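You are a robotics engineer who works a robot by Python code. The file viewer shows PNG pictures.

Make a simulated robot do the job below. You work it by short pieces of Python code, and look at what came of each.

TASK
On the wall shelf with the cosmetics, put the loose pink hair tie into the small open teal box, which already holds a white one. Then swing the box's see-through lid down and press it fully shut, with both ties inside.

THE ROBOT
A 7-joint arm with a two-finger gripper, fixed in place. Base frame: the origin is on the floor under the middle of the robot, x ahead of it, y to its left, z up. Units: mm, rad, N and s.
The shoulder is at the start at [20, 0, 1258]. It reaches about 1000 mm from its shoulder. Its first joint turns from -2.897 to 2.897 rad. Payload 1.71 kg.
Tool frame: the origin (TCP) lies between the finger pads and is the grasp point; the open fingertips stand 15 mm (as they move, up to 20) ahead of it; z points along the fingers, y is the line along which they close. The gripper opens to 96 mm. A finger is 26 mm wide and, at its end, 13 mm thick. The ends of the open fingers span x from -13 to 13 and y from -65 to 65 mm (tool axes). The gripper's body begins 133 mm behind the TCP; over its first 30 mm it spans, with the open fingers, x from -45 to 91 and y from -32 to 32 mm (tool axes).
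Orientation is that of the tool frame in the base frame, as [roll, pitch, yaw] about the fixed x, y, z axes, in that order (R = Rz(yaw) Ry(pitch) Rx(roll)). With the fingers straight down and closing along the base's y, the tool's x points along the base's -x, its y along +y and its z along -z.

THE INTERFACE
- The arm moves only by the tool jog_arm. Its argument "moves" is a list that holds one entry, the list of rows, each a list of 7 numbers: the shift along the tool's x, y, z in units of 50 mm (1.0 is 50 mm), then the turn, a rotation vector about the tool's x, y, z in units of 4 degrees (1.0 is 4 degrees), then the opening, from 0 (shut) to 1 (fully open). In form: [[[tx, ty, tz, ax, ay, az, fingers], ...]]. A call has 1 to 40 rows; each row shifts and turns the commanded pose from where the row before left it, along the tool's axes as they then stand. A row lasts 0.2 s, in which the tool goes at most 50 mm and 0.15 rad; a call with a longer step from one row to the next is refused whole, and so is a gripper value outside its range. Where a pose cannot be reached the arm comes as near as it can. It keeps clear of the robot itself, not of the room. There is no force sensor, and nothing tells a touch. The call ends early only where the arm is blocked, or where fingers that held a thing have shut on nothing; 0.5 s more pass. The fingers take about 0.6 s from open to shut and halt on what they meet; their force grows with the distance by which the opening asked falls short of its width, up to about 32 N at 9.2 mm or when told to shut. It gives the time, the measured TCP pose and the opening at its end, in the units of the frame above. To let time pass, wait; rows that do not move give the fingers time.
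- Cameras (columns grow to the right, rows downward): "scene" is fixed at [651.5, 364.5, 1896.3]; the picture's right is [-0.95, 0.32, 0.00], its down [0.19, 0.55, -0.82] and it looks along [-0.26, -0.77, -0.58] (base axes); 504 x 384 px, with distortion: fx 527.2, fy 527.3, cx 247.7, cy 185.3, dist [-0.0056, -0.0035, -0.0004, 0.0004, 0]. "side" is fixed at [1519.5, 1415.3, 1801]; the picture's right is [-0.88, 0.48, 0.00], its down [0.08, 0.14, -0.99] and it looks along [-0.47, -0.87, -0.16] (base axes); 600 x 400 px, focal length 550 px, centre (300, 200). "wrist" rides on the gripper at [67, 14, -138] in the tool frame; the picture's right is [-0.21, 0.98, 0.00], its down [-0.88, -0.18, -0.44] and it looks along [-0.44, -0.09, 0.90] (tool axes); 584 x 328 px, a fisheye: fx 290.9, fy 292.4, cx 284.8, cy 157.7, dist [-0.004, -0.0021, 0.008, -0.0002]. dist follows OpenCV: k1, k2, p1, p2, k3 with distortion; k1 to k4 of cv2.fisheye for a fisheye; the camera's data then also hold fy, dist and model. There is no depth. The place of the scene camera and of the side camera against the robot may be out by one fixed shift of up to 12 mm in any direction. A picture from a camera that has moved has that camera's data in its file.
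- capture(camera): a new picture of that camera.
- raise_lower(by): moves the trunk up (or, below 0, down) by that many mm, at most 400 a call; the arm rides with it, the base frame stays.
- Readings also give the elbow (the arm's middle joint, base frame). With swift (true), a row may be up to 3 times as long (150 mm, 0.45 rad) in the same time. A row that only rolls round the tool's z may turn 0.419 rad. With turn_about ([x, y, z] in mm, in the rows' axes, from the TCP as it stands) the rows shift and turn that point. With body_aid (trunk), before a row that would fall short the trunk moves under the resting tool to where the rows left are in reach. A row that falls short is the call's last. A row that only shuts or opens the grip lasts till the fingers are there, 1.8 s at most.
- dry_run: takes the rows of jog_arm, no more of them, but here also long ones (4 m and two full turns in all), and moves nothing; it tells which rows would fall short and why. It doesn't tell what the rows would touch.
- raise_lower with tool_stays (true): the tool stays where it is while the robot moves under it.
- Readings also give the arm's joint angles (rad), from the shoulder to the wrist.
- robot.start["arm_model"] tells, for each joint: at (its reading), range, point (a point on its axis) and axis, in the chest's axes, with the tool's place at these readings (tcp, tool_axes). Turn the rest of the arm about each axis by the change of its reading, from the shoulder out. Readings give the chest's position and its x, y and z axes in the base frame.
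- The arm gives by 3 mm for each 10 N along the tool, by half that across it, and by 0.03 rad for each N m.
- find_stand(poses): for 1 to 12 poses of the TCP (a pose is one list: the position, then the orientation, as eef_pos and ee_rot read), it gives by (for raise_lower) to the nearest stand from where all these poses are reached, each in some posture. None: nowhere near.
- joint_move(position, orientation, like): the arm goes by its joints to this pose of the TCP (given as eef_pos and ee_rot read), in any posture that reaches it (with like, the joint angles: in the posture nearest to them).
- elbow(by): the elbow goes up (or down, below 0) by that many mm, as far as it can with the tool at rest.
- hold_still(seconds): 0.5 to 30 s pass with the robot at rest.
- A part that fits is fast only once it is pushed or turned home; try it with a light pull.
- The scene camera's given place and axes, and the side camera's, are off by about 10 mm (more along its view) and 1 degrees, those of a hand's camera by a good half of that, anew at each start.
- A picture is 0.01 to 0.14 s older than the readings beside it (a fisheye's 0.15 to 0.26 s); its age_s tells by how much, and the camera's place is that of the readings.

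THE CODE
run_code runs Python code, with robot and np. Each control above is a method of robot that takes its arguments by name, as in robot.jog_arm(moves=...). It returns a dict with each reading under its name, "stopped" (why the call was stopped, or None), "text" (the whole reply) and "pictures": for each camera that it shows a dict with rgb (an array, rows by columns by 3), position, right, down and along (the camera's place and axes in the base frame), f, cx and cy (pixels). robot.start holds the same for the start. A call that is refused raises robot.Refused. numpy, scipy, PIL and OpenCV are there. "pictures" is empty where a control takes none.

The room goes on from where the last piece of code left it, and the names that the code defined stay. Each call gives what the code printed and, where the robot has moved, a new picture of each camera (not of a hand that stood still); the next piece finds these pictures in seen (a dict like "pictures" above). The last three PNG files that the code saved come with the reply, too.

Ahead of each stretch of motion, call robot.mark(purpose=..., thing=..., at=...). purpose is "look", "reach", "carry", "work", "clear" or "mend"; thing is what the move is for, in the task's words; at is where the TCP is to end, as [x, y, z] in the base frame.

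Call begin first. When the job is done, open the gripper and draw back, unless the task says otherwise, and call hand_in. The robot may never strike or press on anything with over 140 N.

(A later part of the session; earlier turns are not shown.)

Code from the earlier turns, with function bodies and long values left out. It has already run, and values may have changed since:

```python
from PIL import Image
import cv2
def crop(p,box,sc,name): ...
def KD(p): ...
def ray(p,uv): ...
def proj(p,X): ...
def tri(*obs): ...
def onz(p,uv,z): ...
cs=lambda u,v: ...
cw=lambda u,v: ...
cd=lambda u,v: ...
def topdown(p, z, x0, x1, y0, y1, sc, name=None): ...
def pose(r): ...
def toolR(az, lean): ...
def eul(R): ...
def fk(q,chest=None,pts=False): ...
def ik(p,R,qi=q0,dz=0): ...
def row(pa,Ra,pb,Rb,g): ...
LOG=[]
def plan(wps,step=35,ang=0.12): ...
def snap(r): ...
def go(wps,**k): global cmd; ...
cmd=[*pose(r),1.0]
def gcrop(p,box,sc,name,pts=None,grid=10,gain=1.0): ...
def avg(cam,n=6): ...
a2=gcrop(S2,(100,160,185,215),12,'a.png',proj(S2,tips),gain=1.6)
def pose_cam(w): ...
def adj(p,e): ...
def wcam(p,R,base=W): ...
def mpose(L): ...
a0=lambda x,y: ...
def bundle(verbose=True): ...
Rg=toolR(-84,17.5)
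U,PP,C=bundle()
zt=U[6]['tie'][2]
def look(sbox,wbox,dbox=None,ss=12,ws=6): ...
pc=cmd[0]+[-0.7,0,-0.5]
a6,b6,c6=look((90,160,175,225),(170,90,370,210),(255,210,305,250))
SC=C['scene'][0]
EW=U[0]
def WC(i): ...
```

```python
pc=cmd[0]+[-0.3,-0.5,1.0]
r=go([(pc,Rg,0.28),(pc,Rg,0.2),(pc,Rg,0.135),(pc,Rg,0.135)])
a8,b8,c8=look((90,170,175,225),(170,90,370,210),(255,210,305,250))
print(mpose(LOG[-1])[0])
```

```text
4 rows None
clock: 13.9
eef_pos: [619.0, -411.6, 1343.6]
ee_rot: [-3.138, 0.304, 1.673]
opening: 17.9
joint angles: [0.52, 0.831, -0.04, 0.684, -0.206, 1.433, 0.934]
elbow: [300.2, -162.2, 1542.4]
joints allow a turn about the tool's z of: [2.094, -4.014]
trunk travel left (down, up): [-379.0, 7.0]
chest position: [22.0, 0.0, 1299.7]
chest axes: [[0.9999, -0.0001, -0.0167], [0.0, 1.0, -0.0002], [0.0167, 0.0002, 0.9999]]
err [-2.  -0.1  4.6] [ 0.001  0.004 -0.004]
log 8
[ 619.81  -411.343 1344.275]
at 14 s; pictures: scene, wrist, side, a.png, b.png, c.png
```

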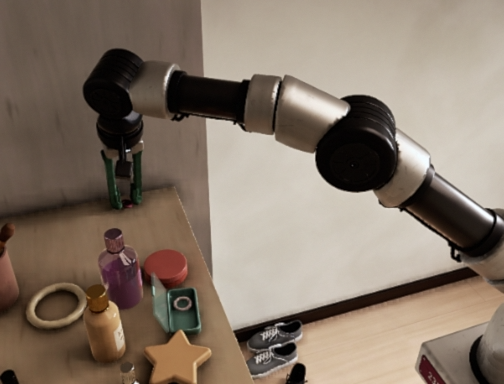

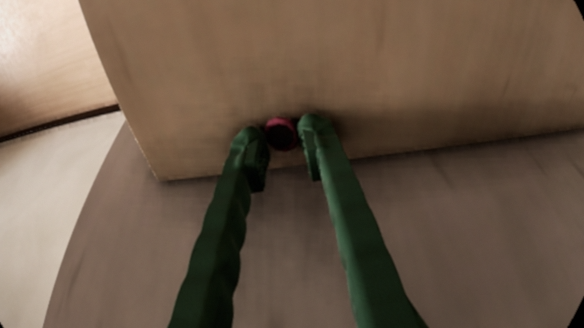

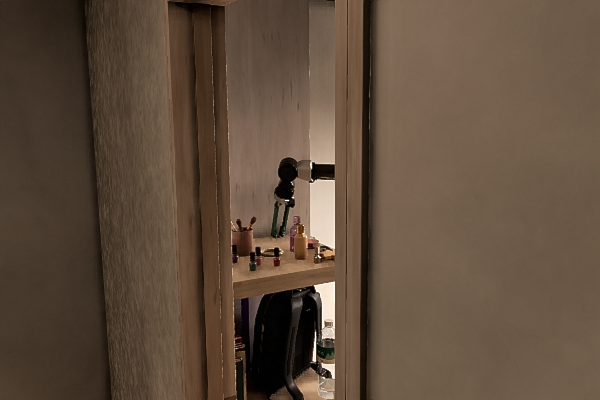

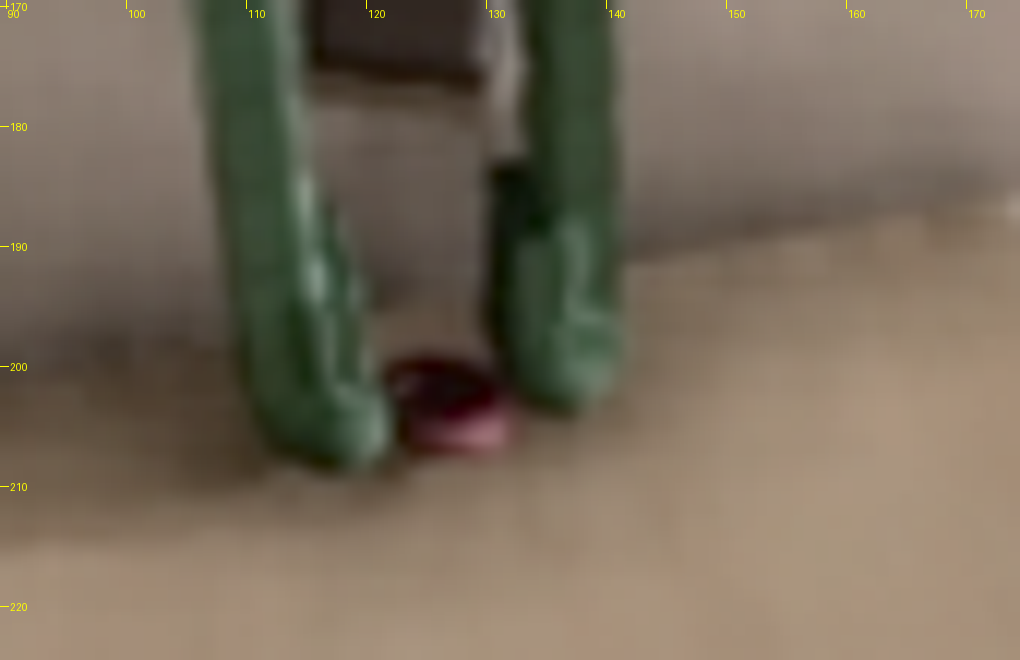

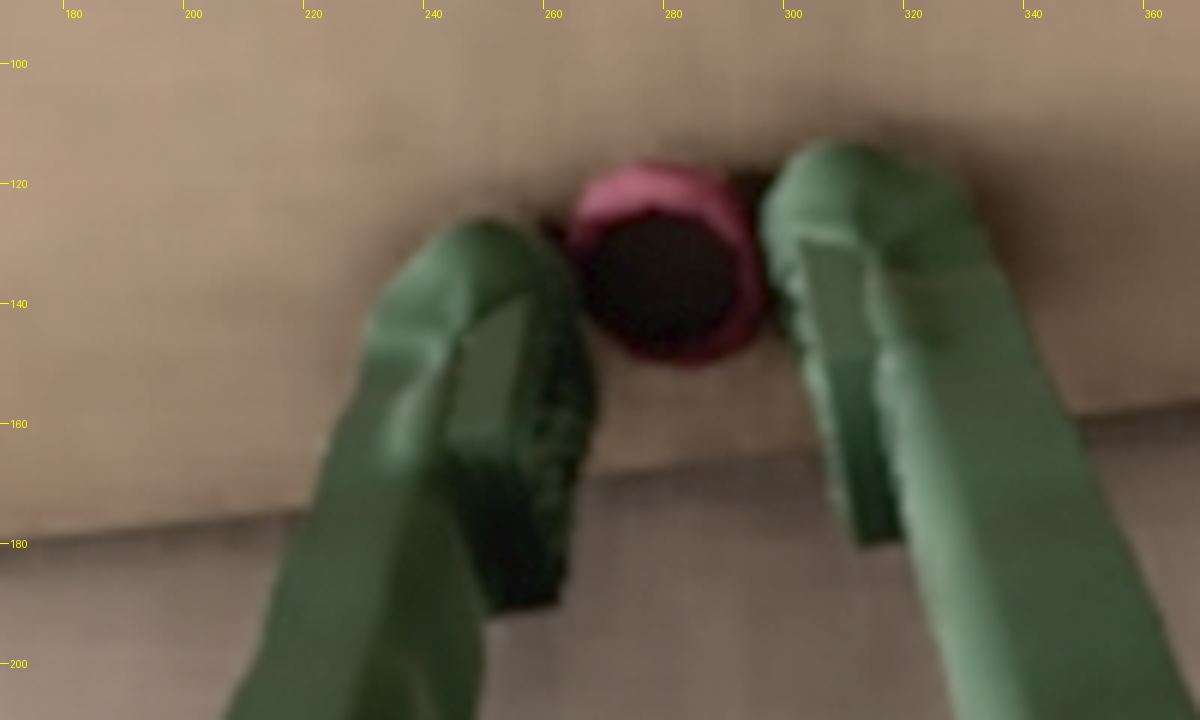

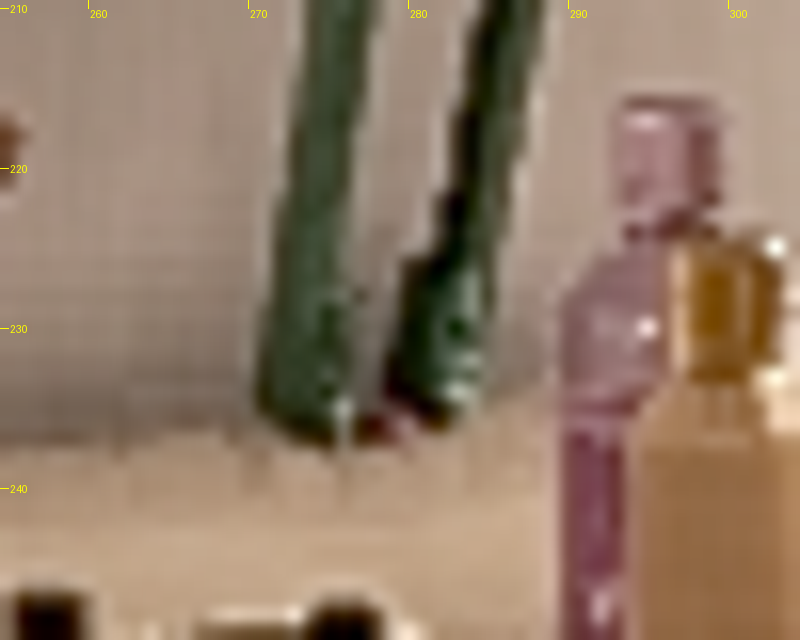

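```python
robot.mark(purpose='carry',thing='pink hair tie',at=[581,-122,1350])
r=go([(pc+[0,0,8],Rg,0.135,4),(pc+[-2,3,20],Rg,0.135,7)])
a9,b9,c9=look((90,170,175,225),(170,90,370,210),(255,210,305,250))
print(mpose(LOG[-1])[0])
```

```text
4 rows stopped in row 4: the held thing left the tool; the commanded pose is now the measured one
clock: 15.0
eef_pos: [617.9, -409.0, 1360.5]
ee_rot: [-3.135, 0.3, 1.675]
opening: 13.5
joint angles: [0.52, 0.84, -0.042, 0.618, -0.202, 1.494, 0.923]
elbow: [301.9, -159.1, 1538.5]
joints allow a turn about the tool's z of: [2.094, -4.014]
trunk travel left (down, up): [-379.0, 7.0]
chest position: [21.7, -0.1, 1299.7]
chest axes: [[0.9999, 0.0, -0.0165], [0.0, 1.0, -0.0001], [0.0165, 0.0001, 0.9999]]
stopped in row 4: the held thing left the tool; the commanded pose is now the measured one
err [-1.1 -0.5  1.5] [ 0.005  0.007 -0.002]
log 9
[ 618.255 -408.878 1360.325]
at 15 s; pictures: scene, wrist, side, a.png, b.png, c.png
```

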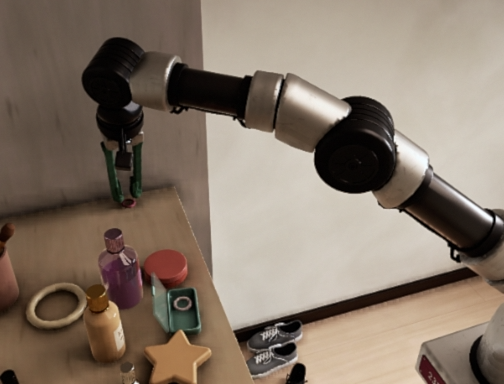

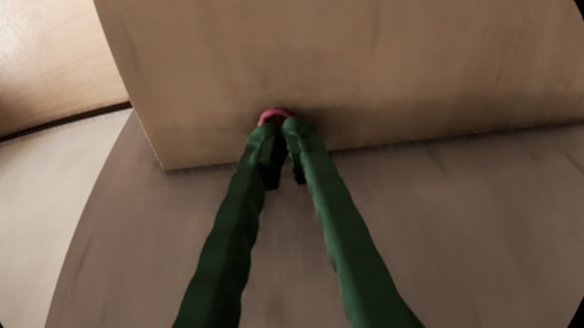

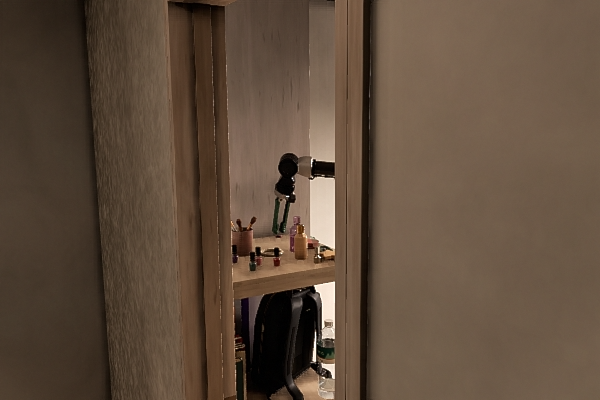

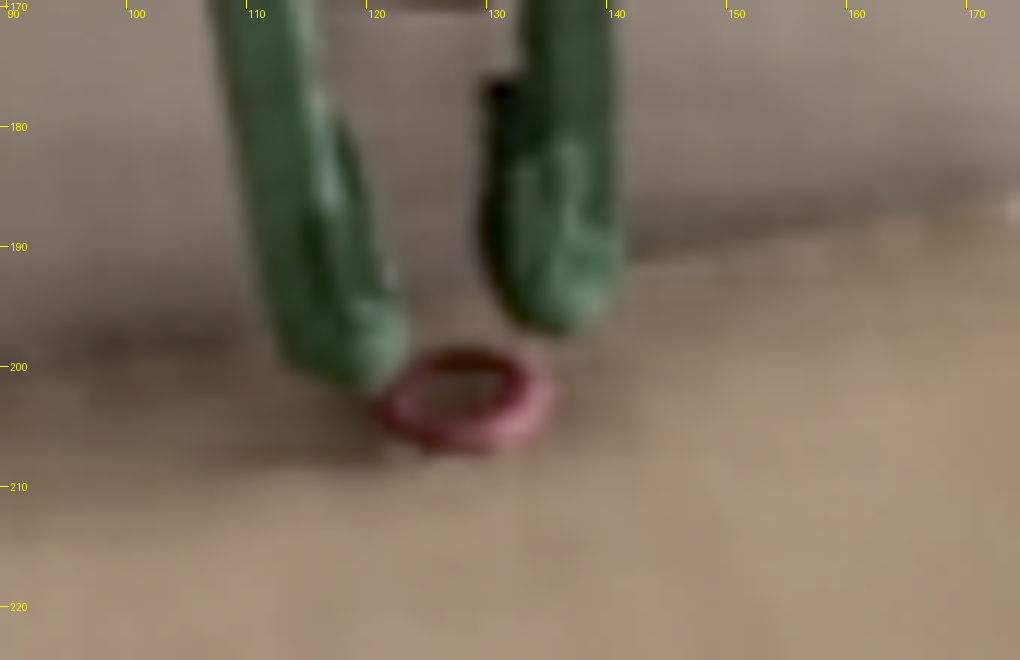

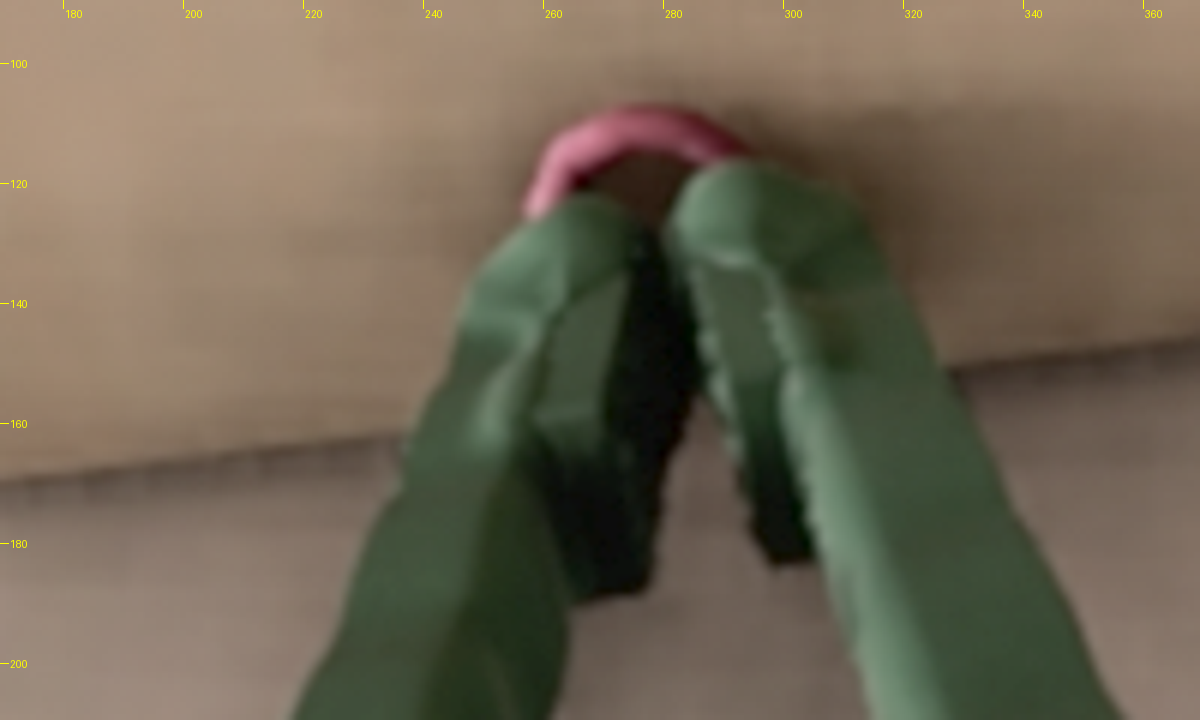

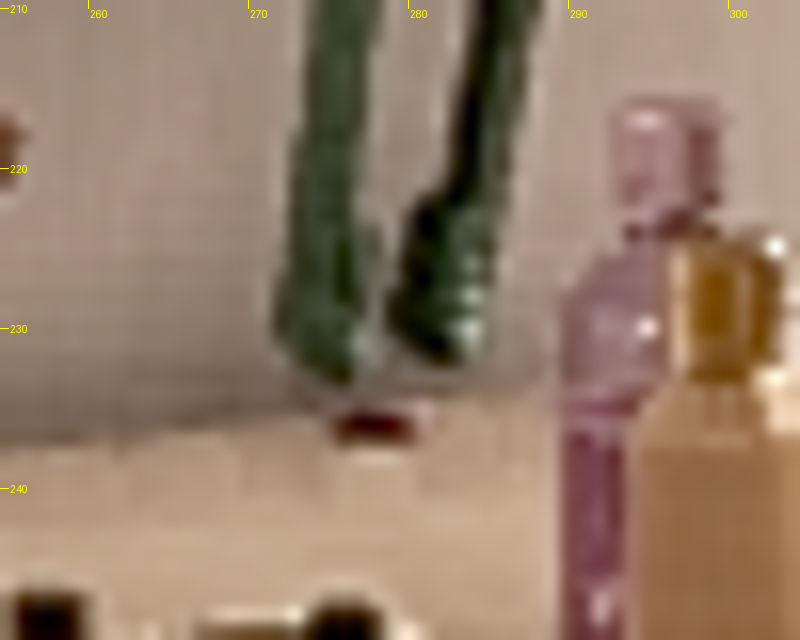

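```python
def tile(ps,box,sc,name,gain=2.5,cols=2):
    ims=[]
    for p in ps:
        gcrop(p,box,sc,'/tmp/t.png',gain=gain);ims.append(np.array(Image.open('/tmp/t.png')))
    Image.fromarray(np.vstack([np.hstack(ims[i:i+cols]) for i in range(0,len(ims),cols)])).save(name)
wn=avg('wrist');print(wn['age_s'])
tile([LOG[i]['pics']['wrist'] for i in(7,5,8)]+[wn],(240,105,325,165),8,'a.png',gain=3)
tile([LOG[i]['pics']['scene'] for i in(7,5,8,9)],(105,185,150,215),15,'b.png',gain=2.5)
```

```text
0.226
at 15 s; pictures: a.png, t.png, b.png
```

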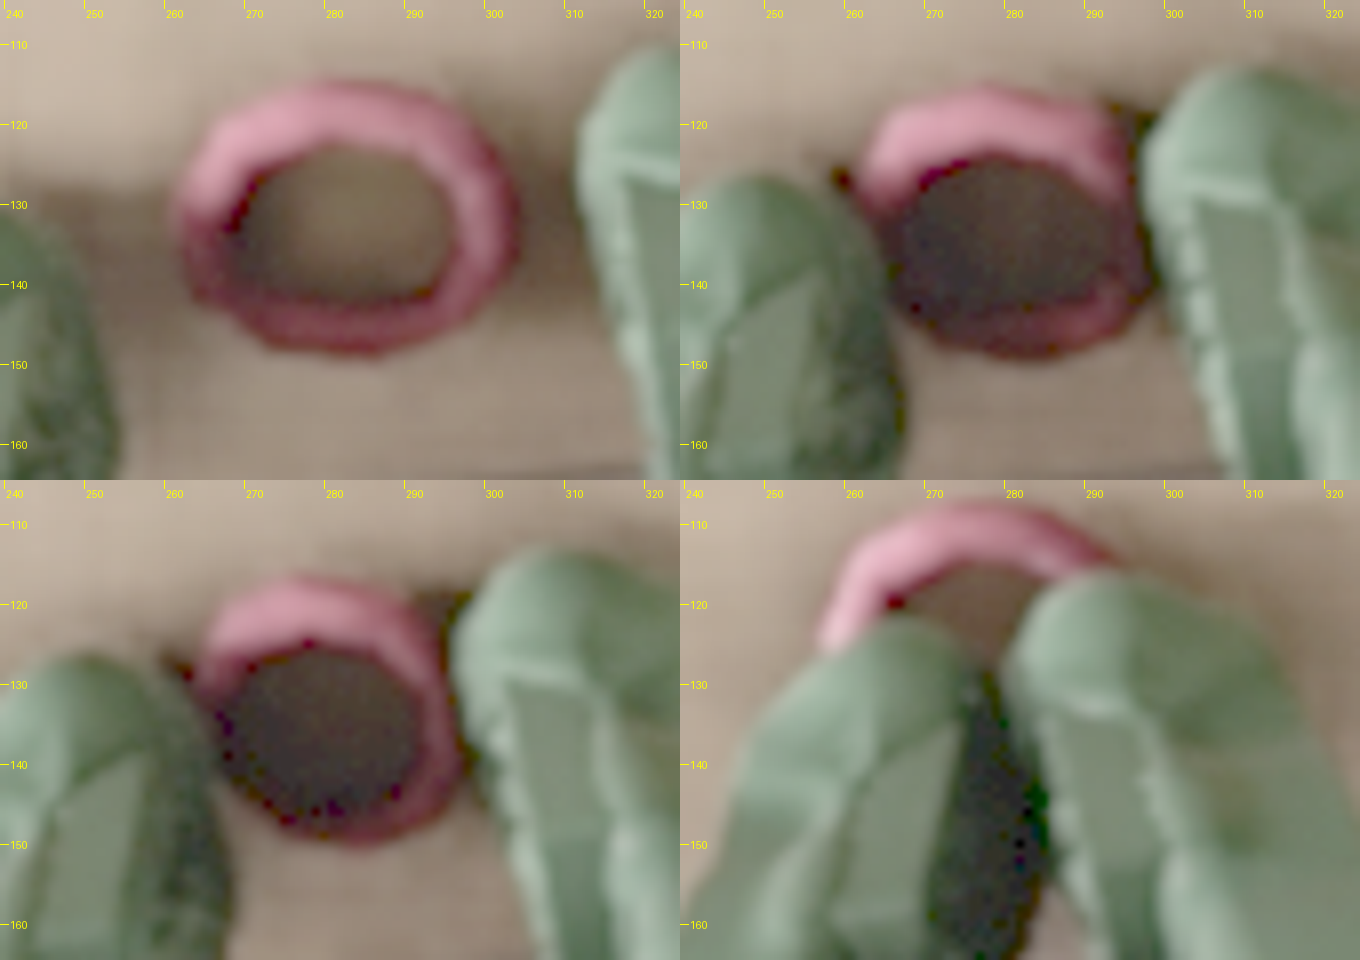

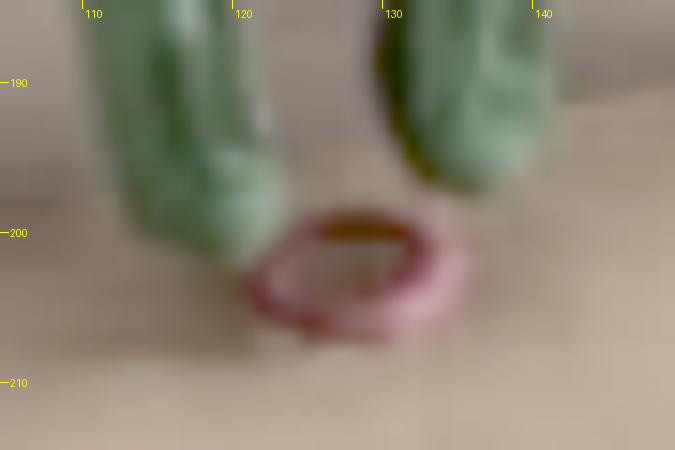

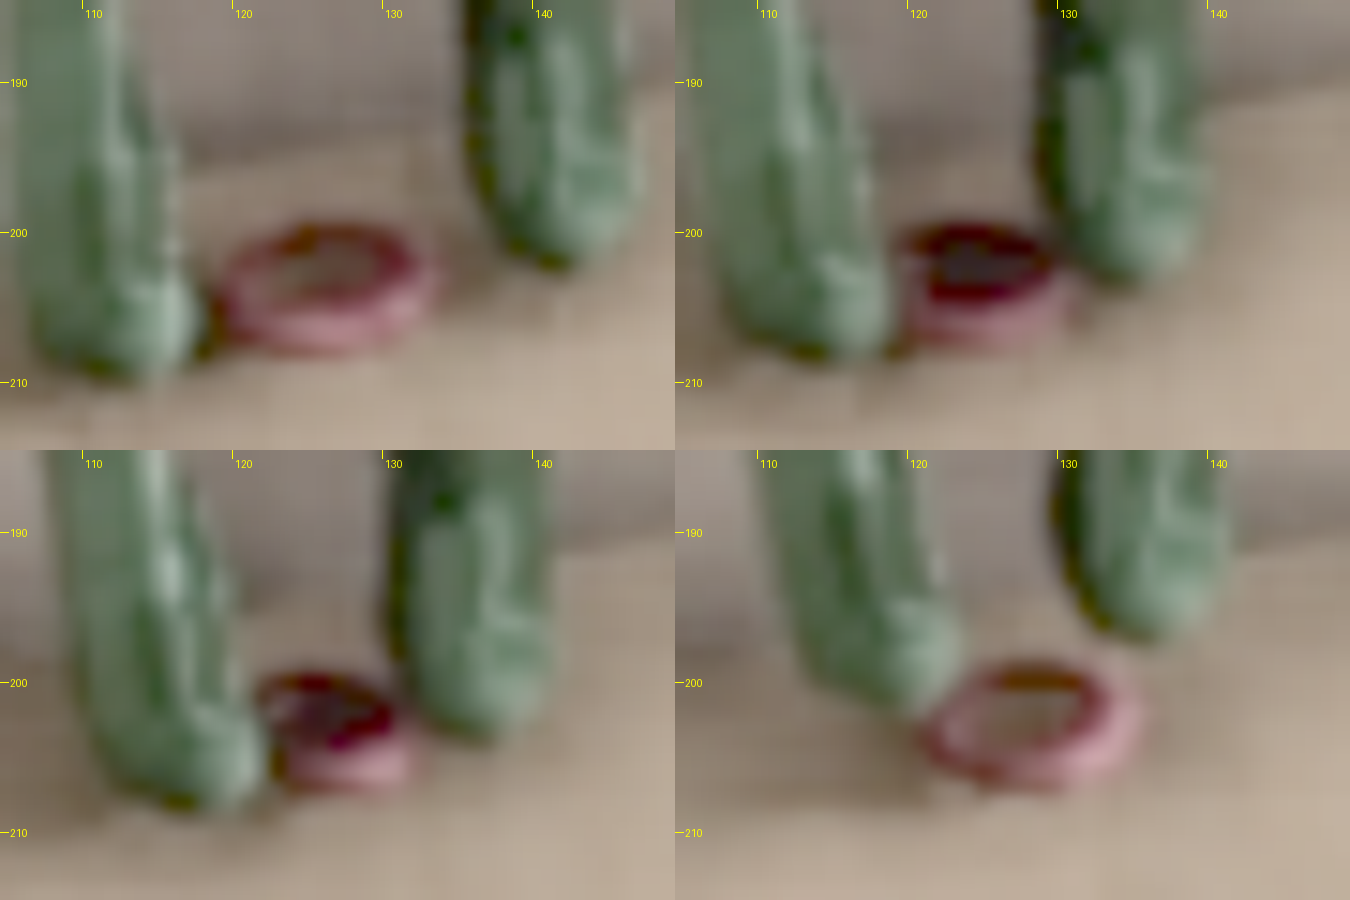

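```python
ims=[]
for i in(4,5,7,8):
    a=LOG[i]['pics']['wrist']['rgb'].astype(float)[105:165,240:325]
    c=(a[...,0]+a[...,2]*0.8-1.8*a[...,1])/(a.sum(-1)+12)
    m=cv2.applyColorMap(np.clip((c+0.25)/0.9*255,0,255).astype(np.uint8),cv2.COLORMAP_TURBO)[...,::-1]
    ims.append(cv2.resize(m,None,fx=8,fy=8,interpolation=cv2.INTER_CUBIC))
Image.fromarray(np.vstack([np.hstack(ims[:2]),np.hstack(ims[2:])])).save('a.png')
```

```text
at 15 s; pictures: a.png
```

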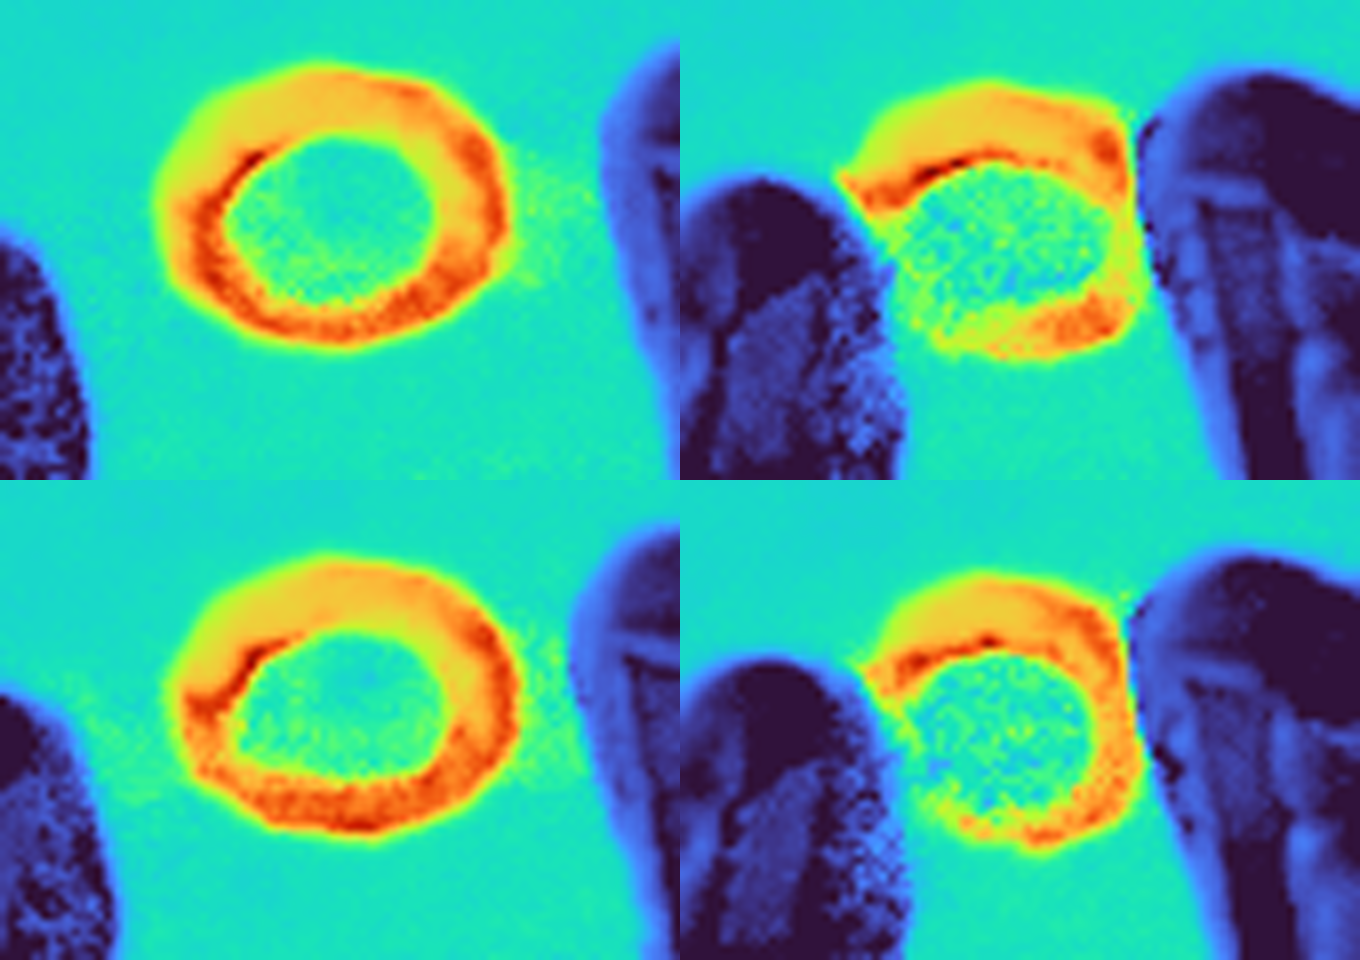

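```python
T=onz(SC,a9(466,401),zt);print(T)
cmd=[*mpose(LOG[9]),0.135]
robot.mark(purpose='mend',thing='pink hair tie',at=[float(T[0]),float(T[1]),1343])
tx,ty=T[0]-0.2,T[1]-0.2
r=go([((tx,ty+2,1357),Rg,0.36),((tx,ty,1343),Rg,0.36,6)])
a10,b10,c10=look((90,170,175,225),(170,90,370,210))
print(mpose(LOG[-1])[0])
```

```text
[ 616.47  -413.585 1324.744]
4 rows None
clock: 16.1
eef_pos: [614.6, -413.6, 1344.7]
ee_rot: [3.135, 0.305, 1.671]
opening: 33.8
joint angles: [0.527, 0.806, -0.044, 0.735, -0.201, 1.398, 0.934]
elbow: [292.7, -162.0, 1550.3]
joints allow a turn about the tool's z of: [2.094, -4.014]
trunk travel left (down, up): [-379.0, 7.0]
chest position: [21.9, 0.0, 1299.7]
chest axes: [[0.9999, 0.0, -0.0166], [0.0, 1.0, -0.0002], [0.0166, 0.0002, 0.9999]]
err [-1.67   0.185  1.7  ] [ 0.001 -0.006 -0.003]
log 10
[ 614.618 -413.654 1344.321]
at 16 s; pictures: scene, wrist, side, a.png, b.png
```

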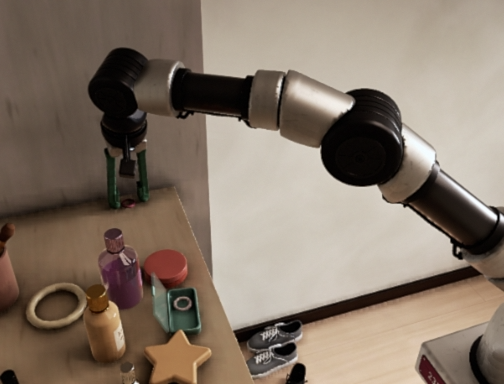

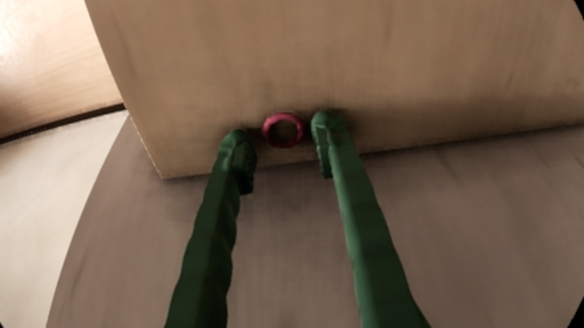

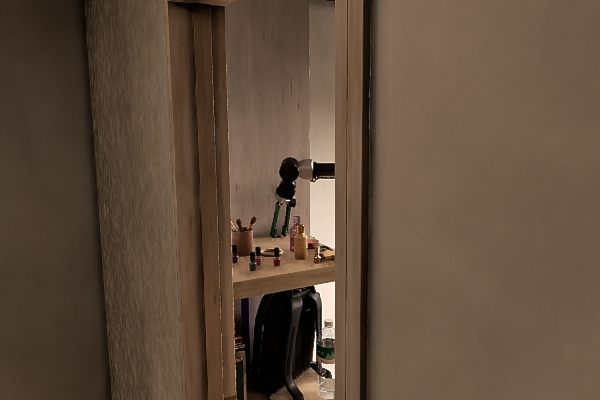

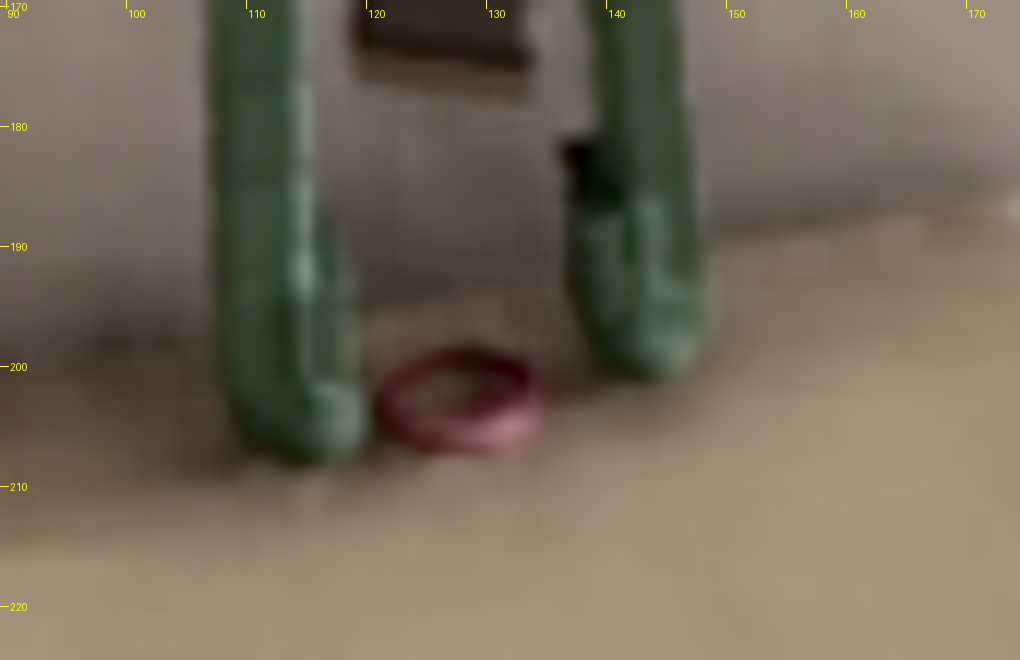

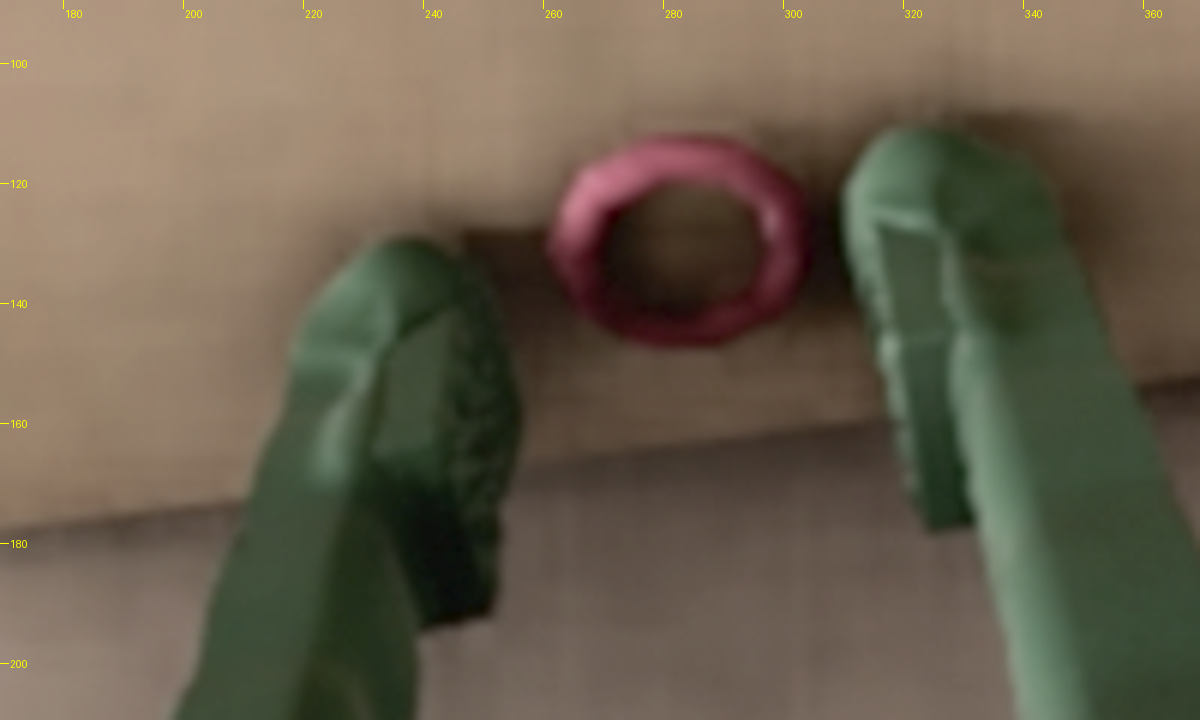

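```python
pc=cmd[0]+[1.4,-1.4,-0.5]
r=go([(pc,Rg,0.31),(pc,Rg,0.26),(pc,Rg,0.215),(pc,Rg,0.215)])
a11,b11,c11=look((90,170,175,225),(170,90,370,210))
print(mpose(LOG[-1])[0])
```

```text
4 rows None
clock: 17.2
eef_pos: [614.4, -414.8, 1344.4]
ee_rot: [3.139, 0.307, 1.671]
opening: 21.8
joint angles: [0.527, 0.813, -0.044, 0.721, -0.201, 1.405, 0.932]
elbow: [297.3, -161.9, 1545.7]
joints allow a turn about the tool's z of: [2.094, -4.014]
trunk travel left (down, up): [-379.0, 7.0]
chest position: [21.0, -0.5, 1298.7]
chest axes: [[0.9999, 0.0, -0.0159], [0.0, 1.0, -0.0004], [0.0159, 0.0004, 0.9999]]
err [-3.27   0.385  1.9  ] [-0.001 -0.003 -0.004]
log 11
[ 614.786 -414.487 1344.252]
at 17 s; pictures: scene, wrist, side, a.png, b.png
```

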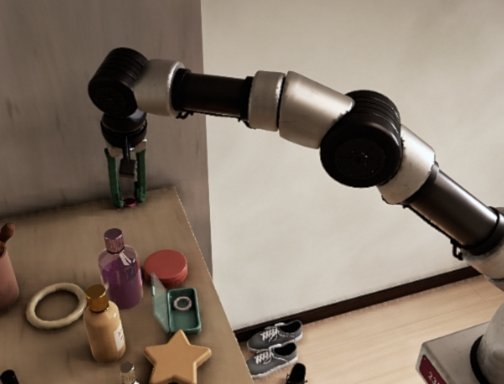

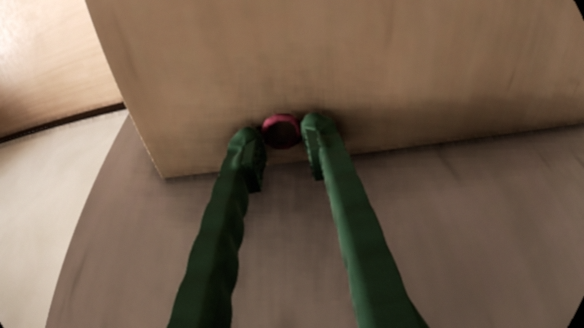

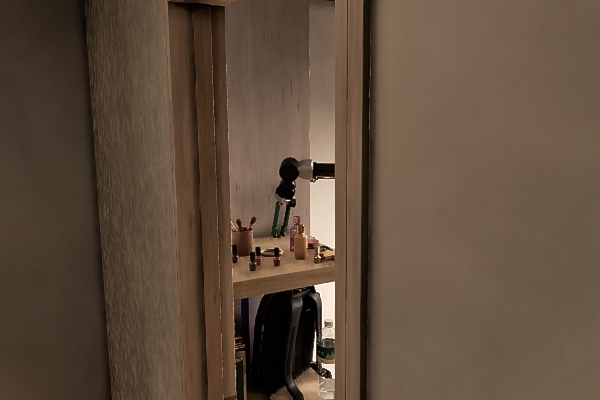

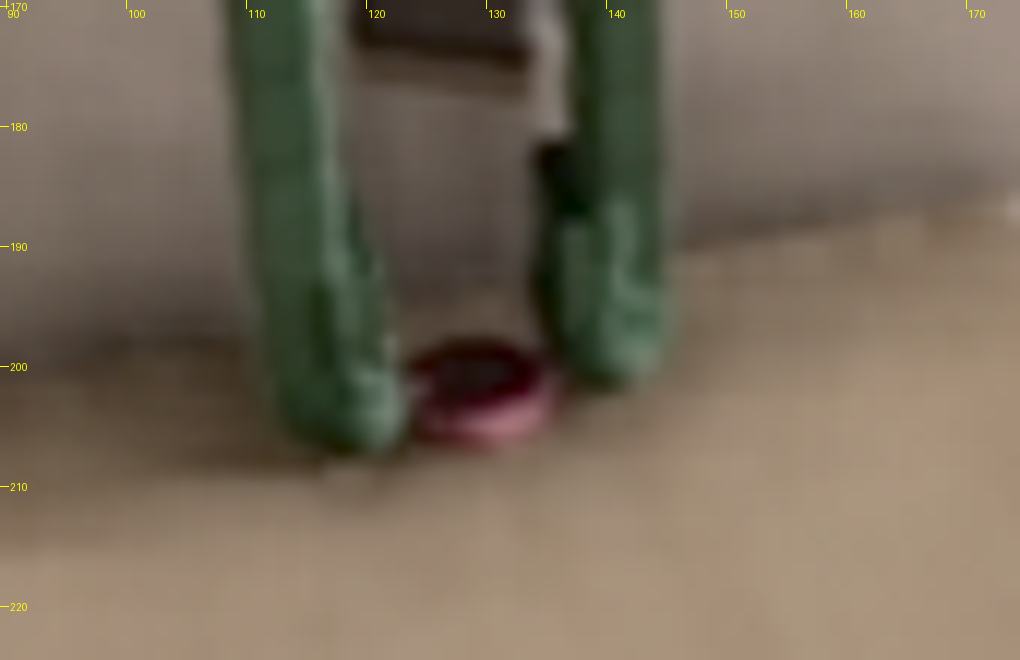

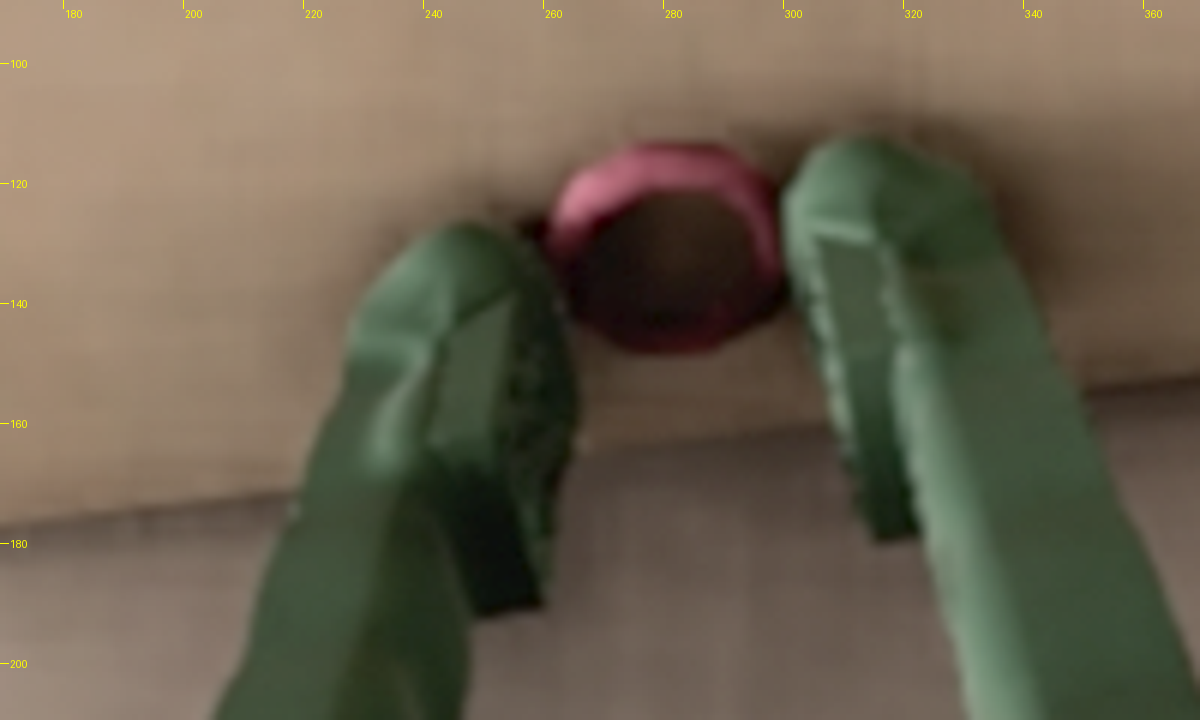

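```python
robot.mark(purpose='carry',thing='pink hair tie',at=[581,-122,1350])
r=go([(pc+[-1.5,0.5,4],Rg,0.215,5),(pc+[-3,2,10],Rg,0.215,4)])
a12,b12,c12=look((90,170,175,225),(170,90,370,210),(255,210,305,250))
print(mpose(LOG[-1])[0])
```

```text
3 rows None
clock: 18.1
eef_pos: [613.1, -414.0, 1350.5]
ee_rot: [3.132, 0.307, 1.67]
opening: 21.4
joint angles: [0.527, 0.792, -0.044, 0.74, -0.201, 1.401, 0.93]
elbow: [290.3, -160.0, 1556.5]
joints allow a turn about the tool's z of: [2.094, -4.014]
trunk travel left (down, up): [-379.0, 7.0]
chest position: [22.0, -0.7, 1299.4]
chest axes: [[0.9999, 0.0, -0.0168], [0.0, 1.0, 0.0001], [0.0168, -0.0001, 0.9999]]
err [-1.57  -0.815 -2.   ] [-0.001 -0.009 -0.003]
log 12
[ 613.458 -412.237 1350.446]
at 18 s; pictures: scene, wrist, side, a.png, b.png, c.png
```

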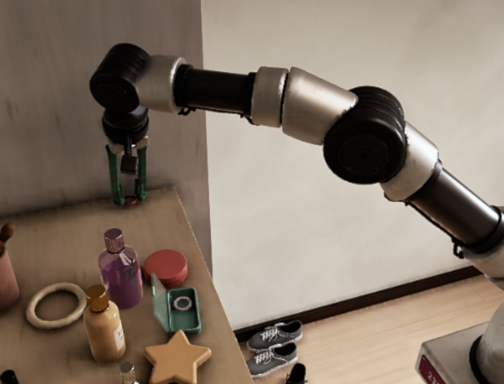

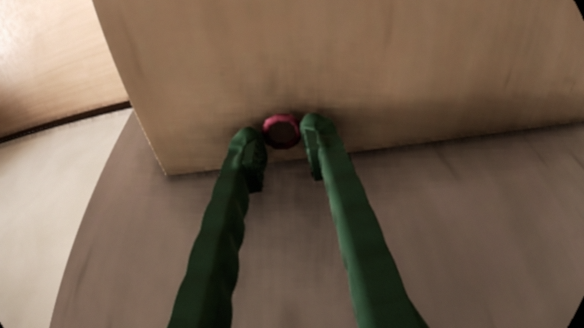

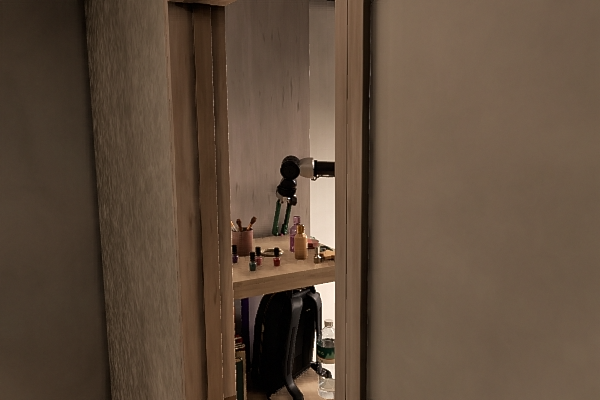

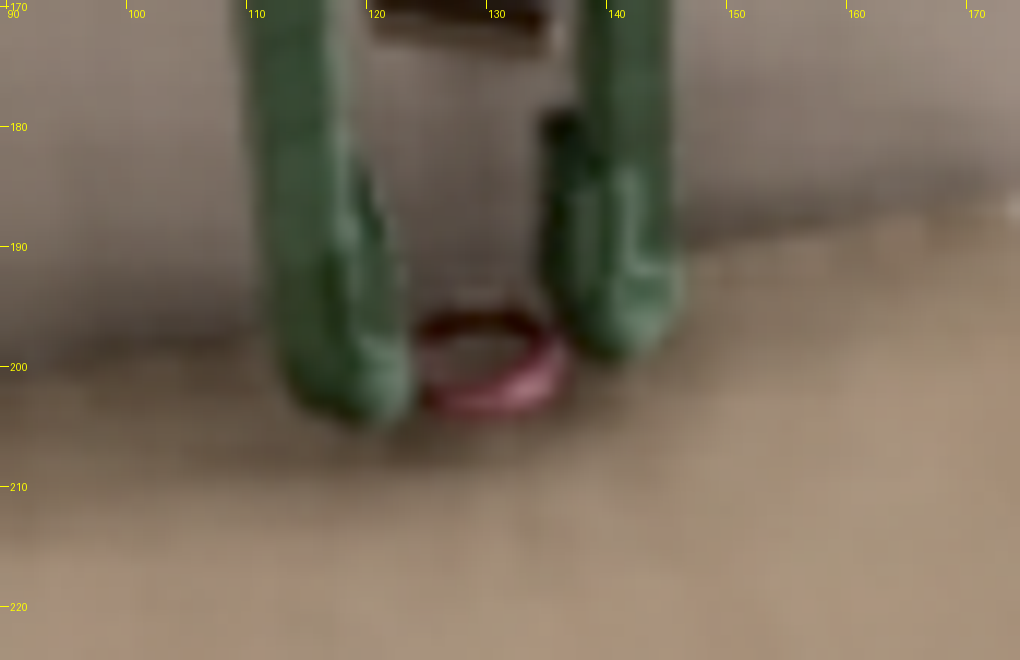

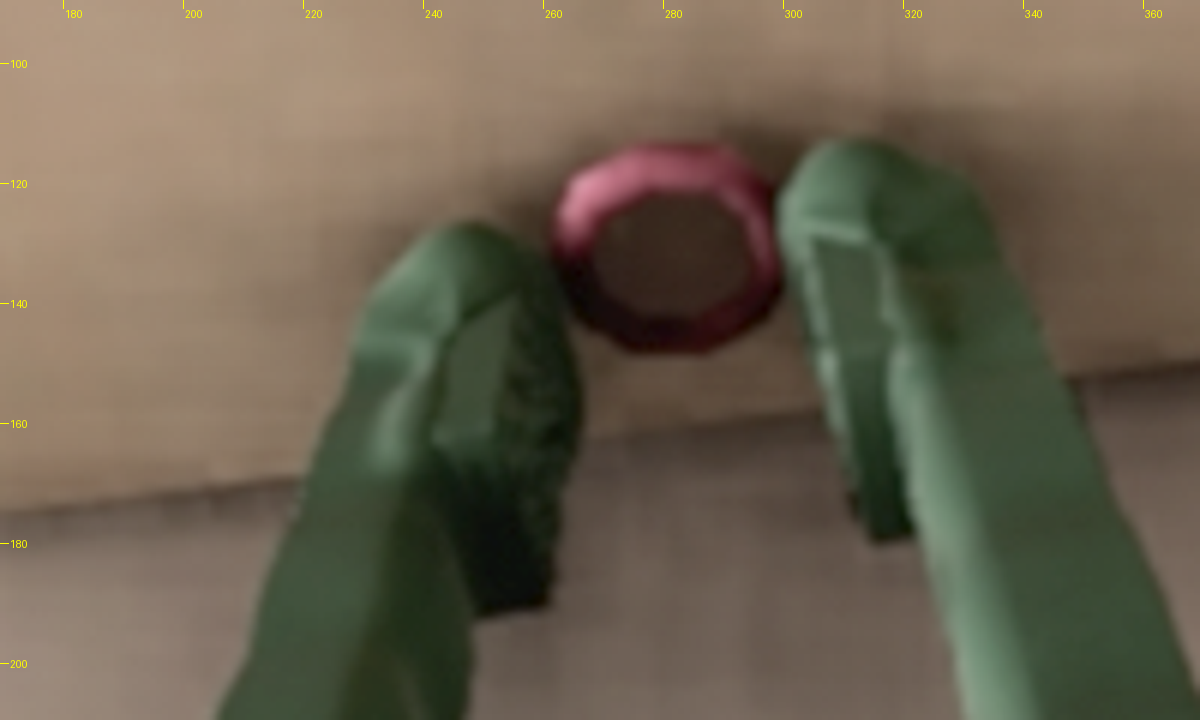

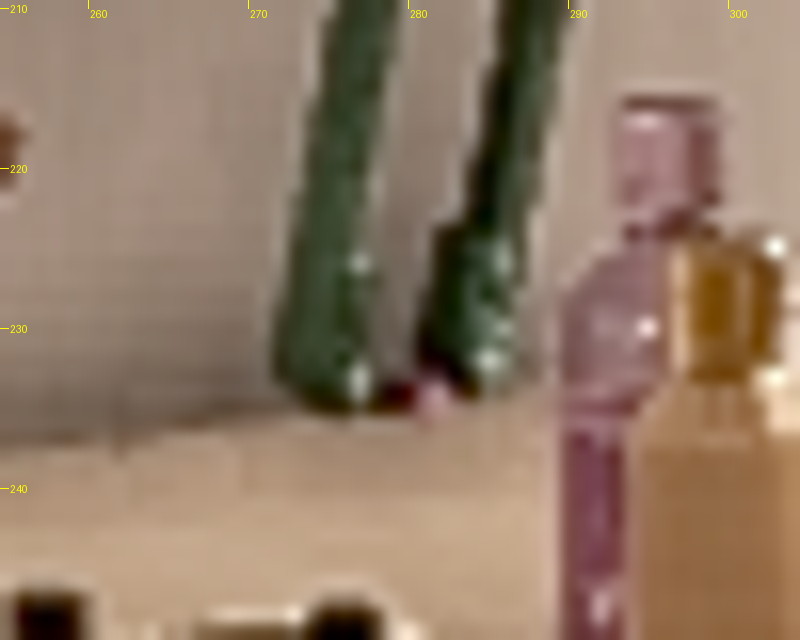

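```python
G=0.215
r=go([((610,-402,1356),toolR(-80,17.5),G,14),((582,-305,1366),toolR(-40,16),G,20)])
a13,b13,c13=look((110,180,225,345),(170,90,370,210),None,6)
print(mpose(LOG[-1])[0])
```

```text
7 rows None
clock: 19.9
eef_pos: [581.0, -304.2, 1362.5]
ee_rot: [3.14, 0.291, 2.444]
opening: 21.4
joint angles: [0.606, 0.438, 0.171, 1.342, -0.148, 1.073, 0.288]
elbow: [191.4, -111.9, 1650.1]
joints allow a turn about the tool's z of: [3.316, -3.665]
trunk travel left (down, up): [-379.0, 7.0]
chest position: [21.9, -0.9, 1299.4]
chest axes: [[0.9999, 0.0, -0.0168], [0.0, 1.0, 0.0002], [0.0168, -0.0002, 0.9999]]
err [-1.   0.8 -3.5] [-0.006 -0.01   0.001]
log 13
[ 581.153 -303.579 1362.819]
at 20 s; pictures: scene, wrist, side, a.png, b.png
```

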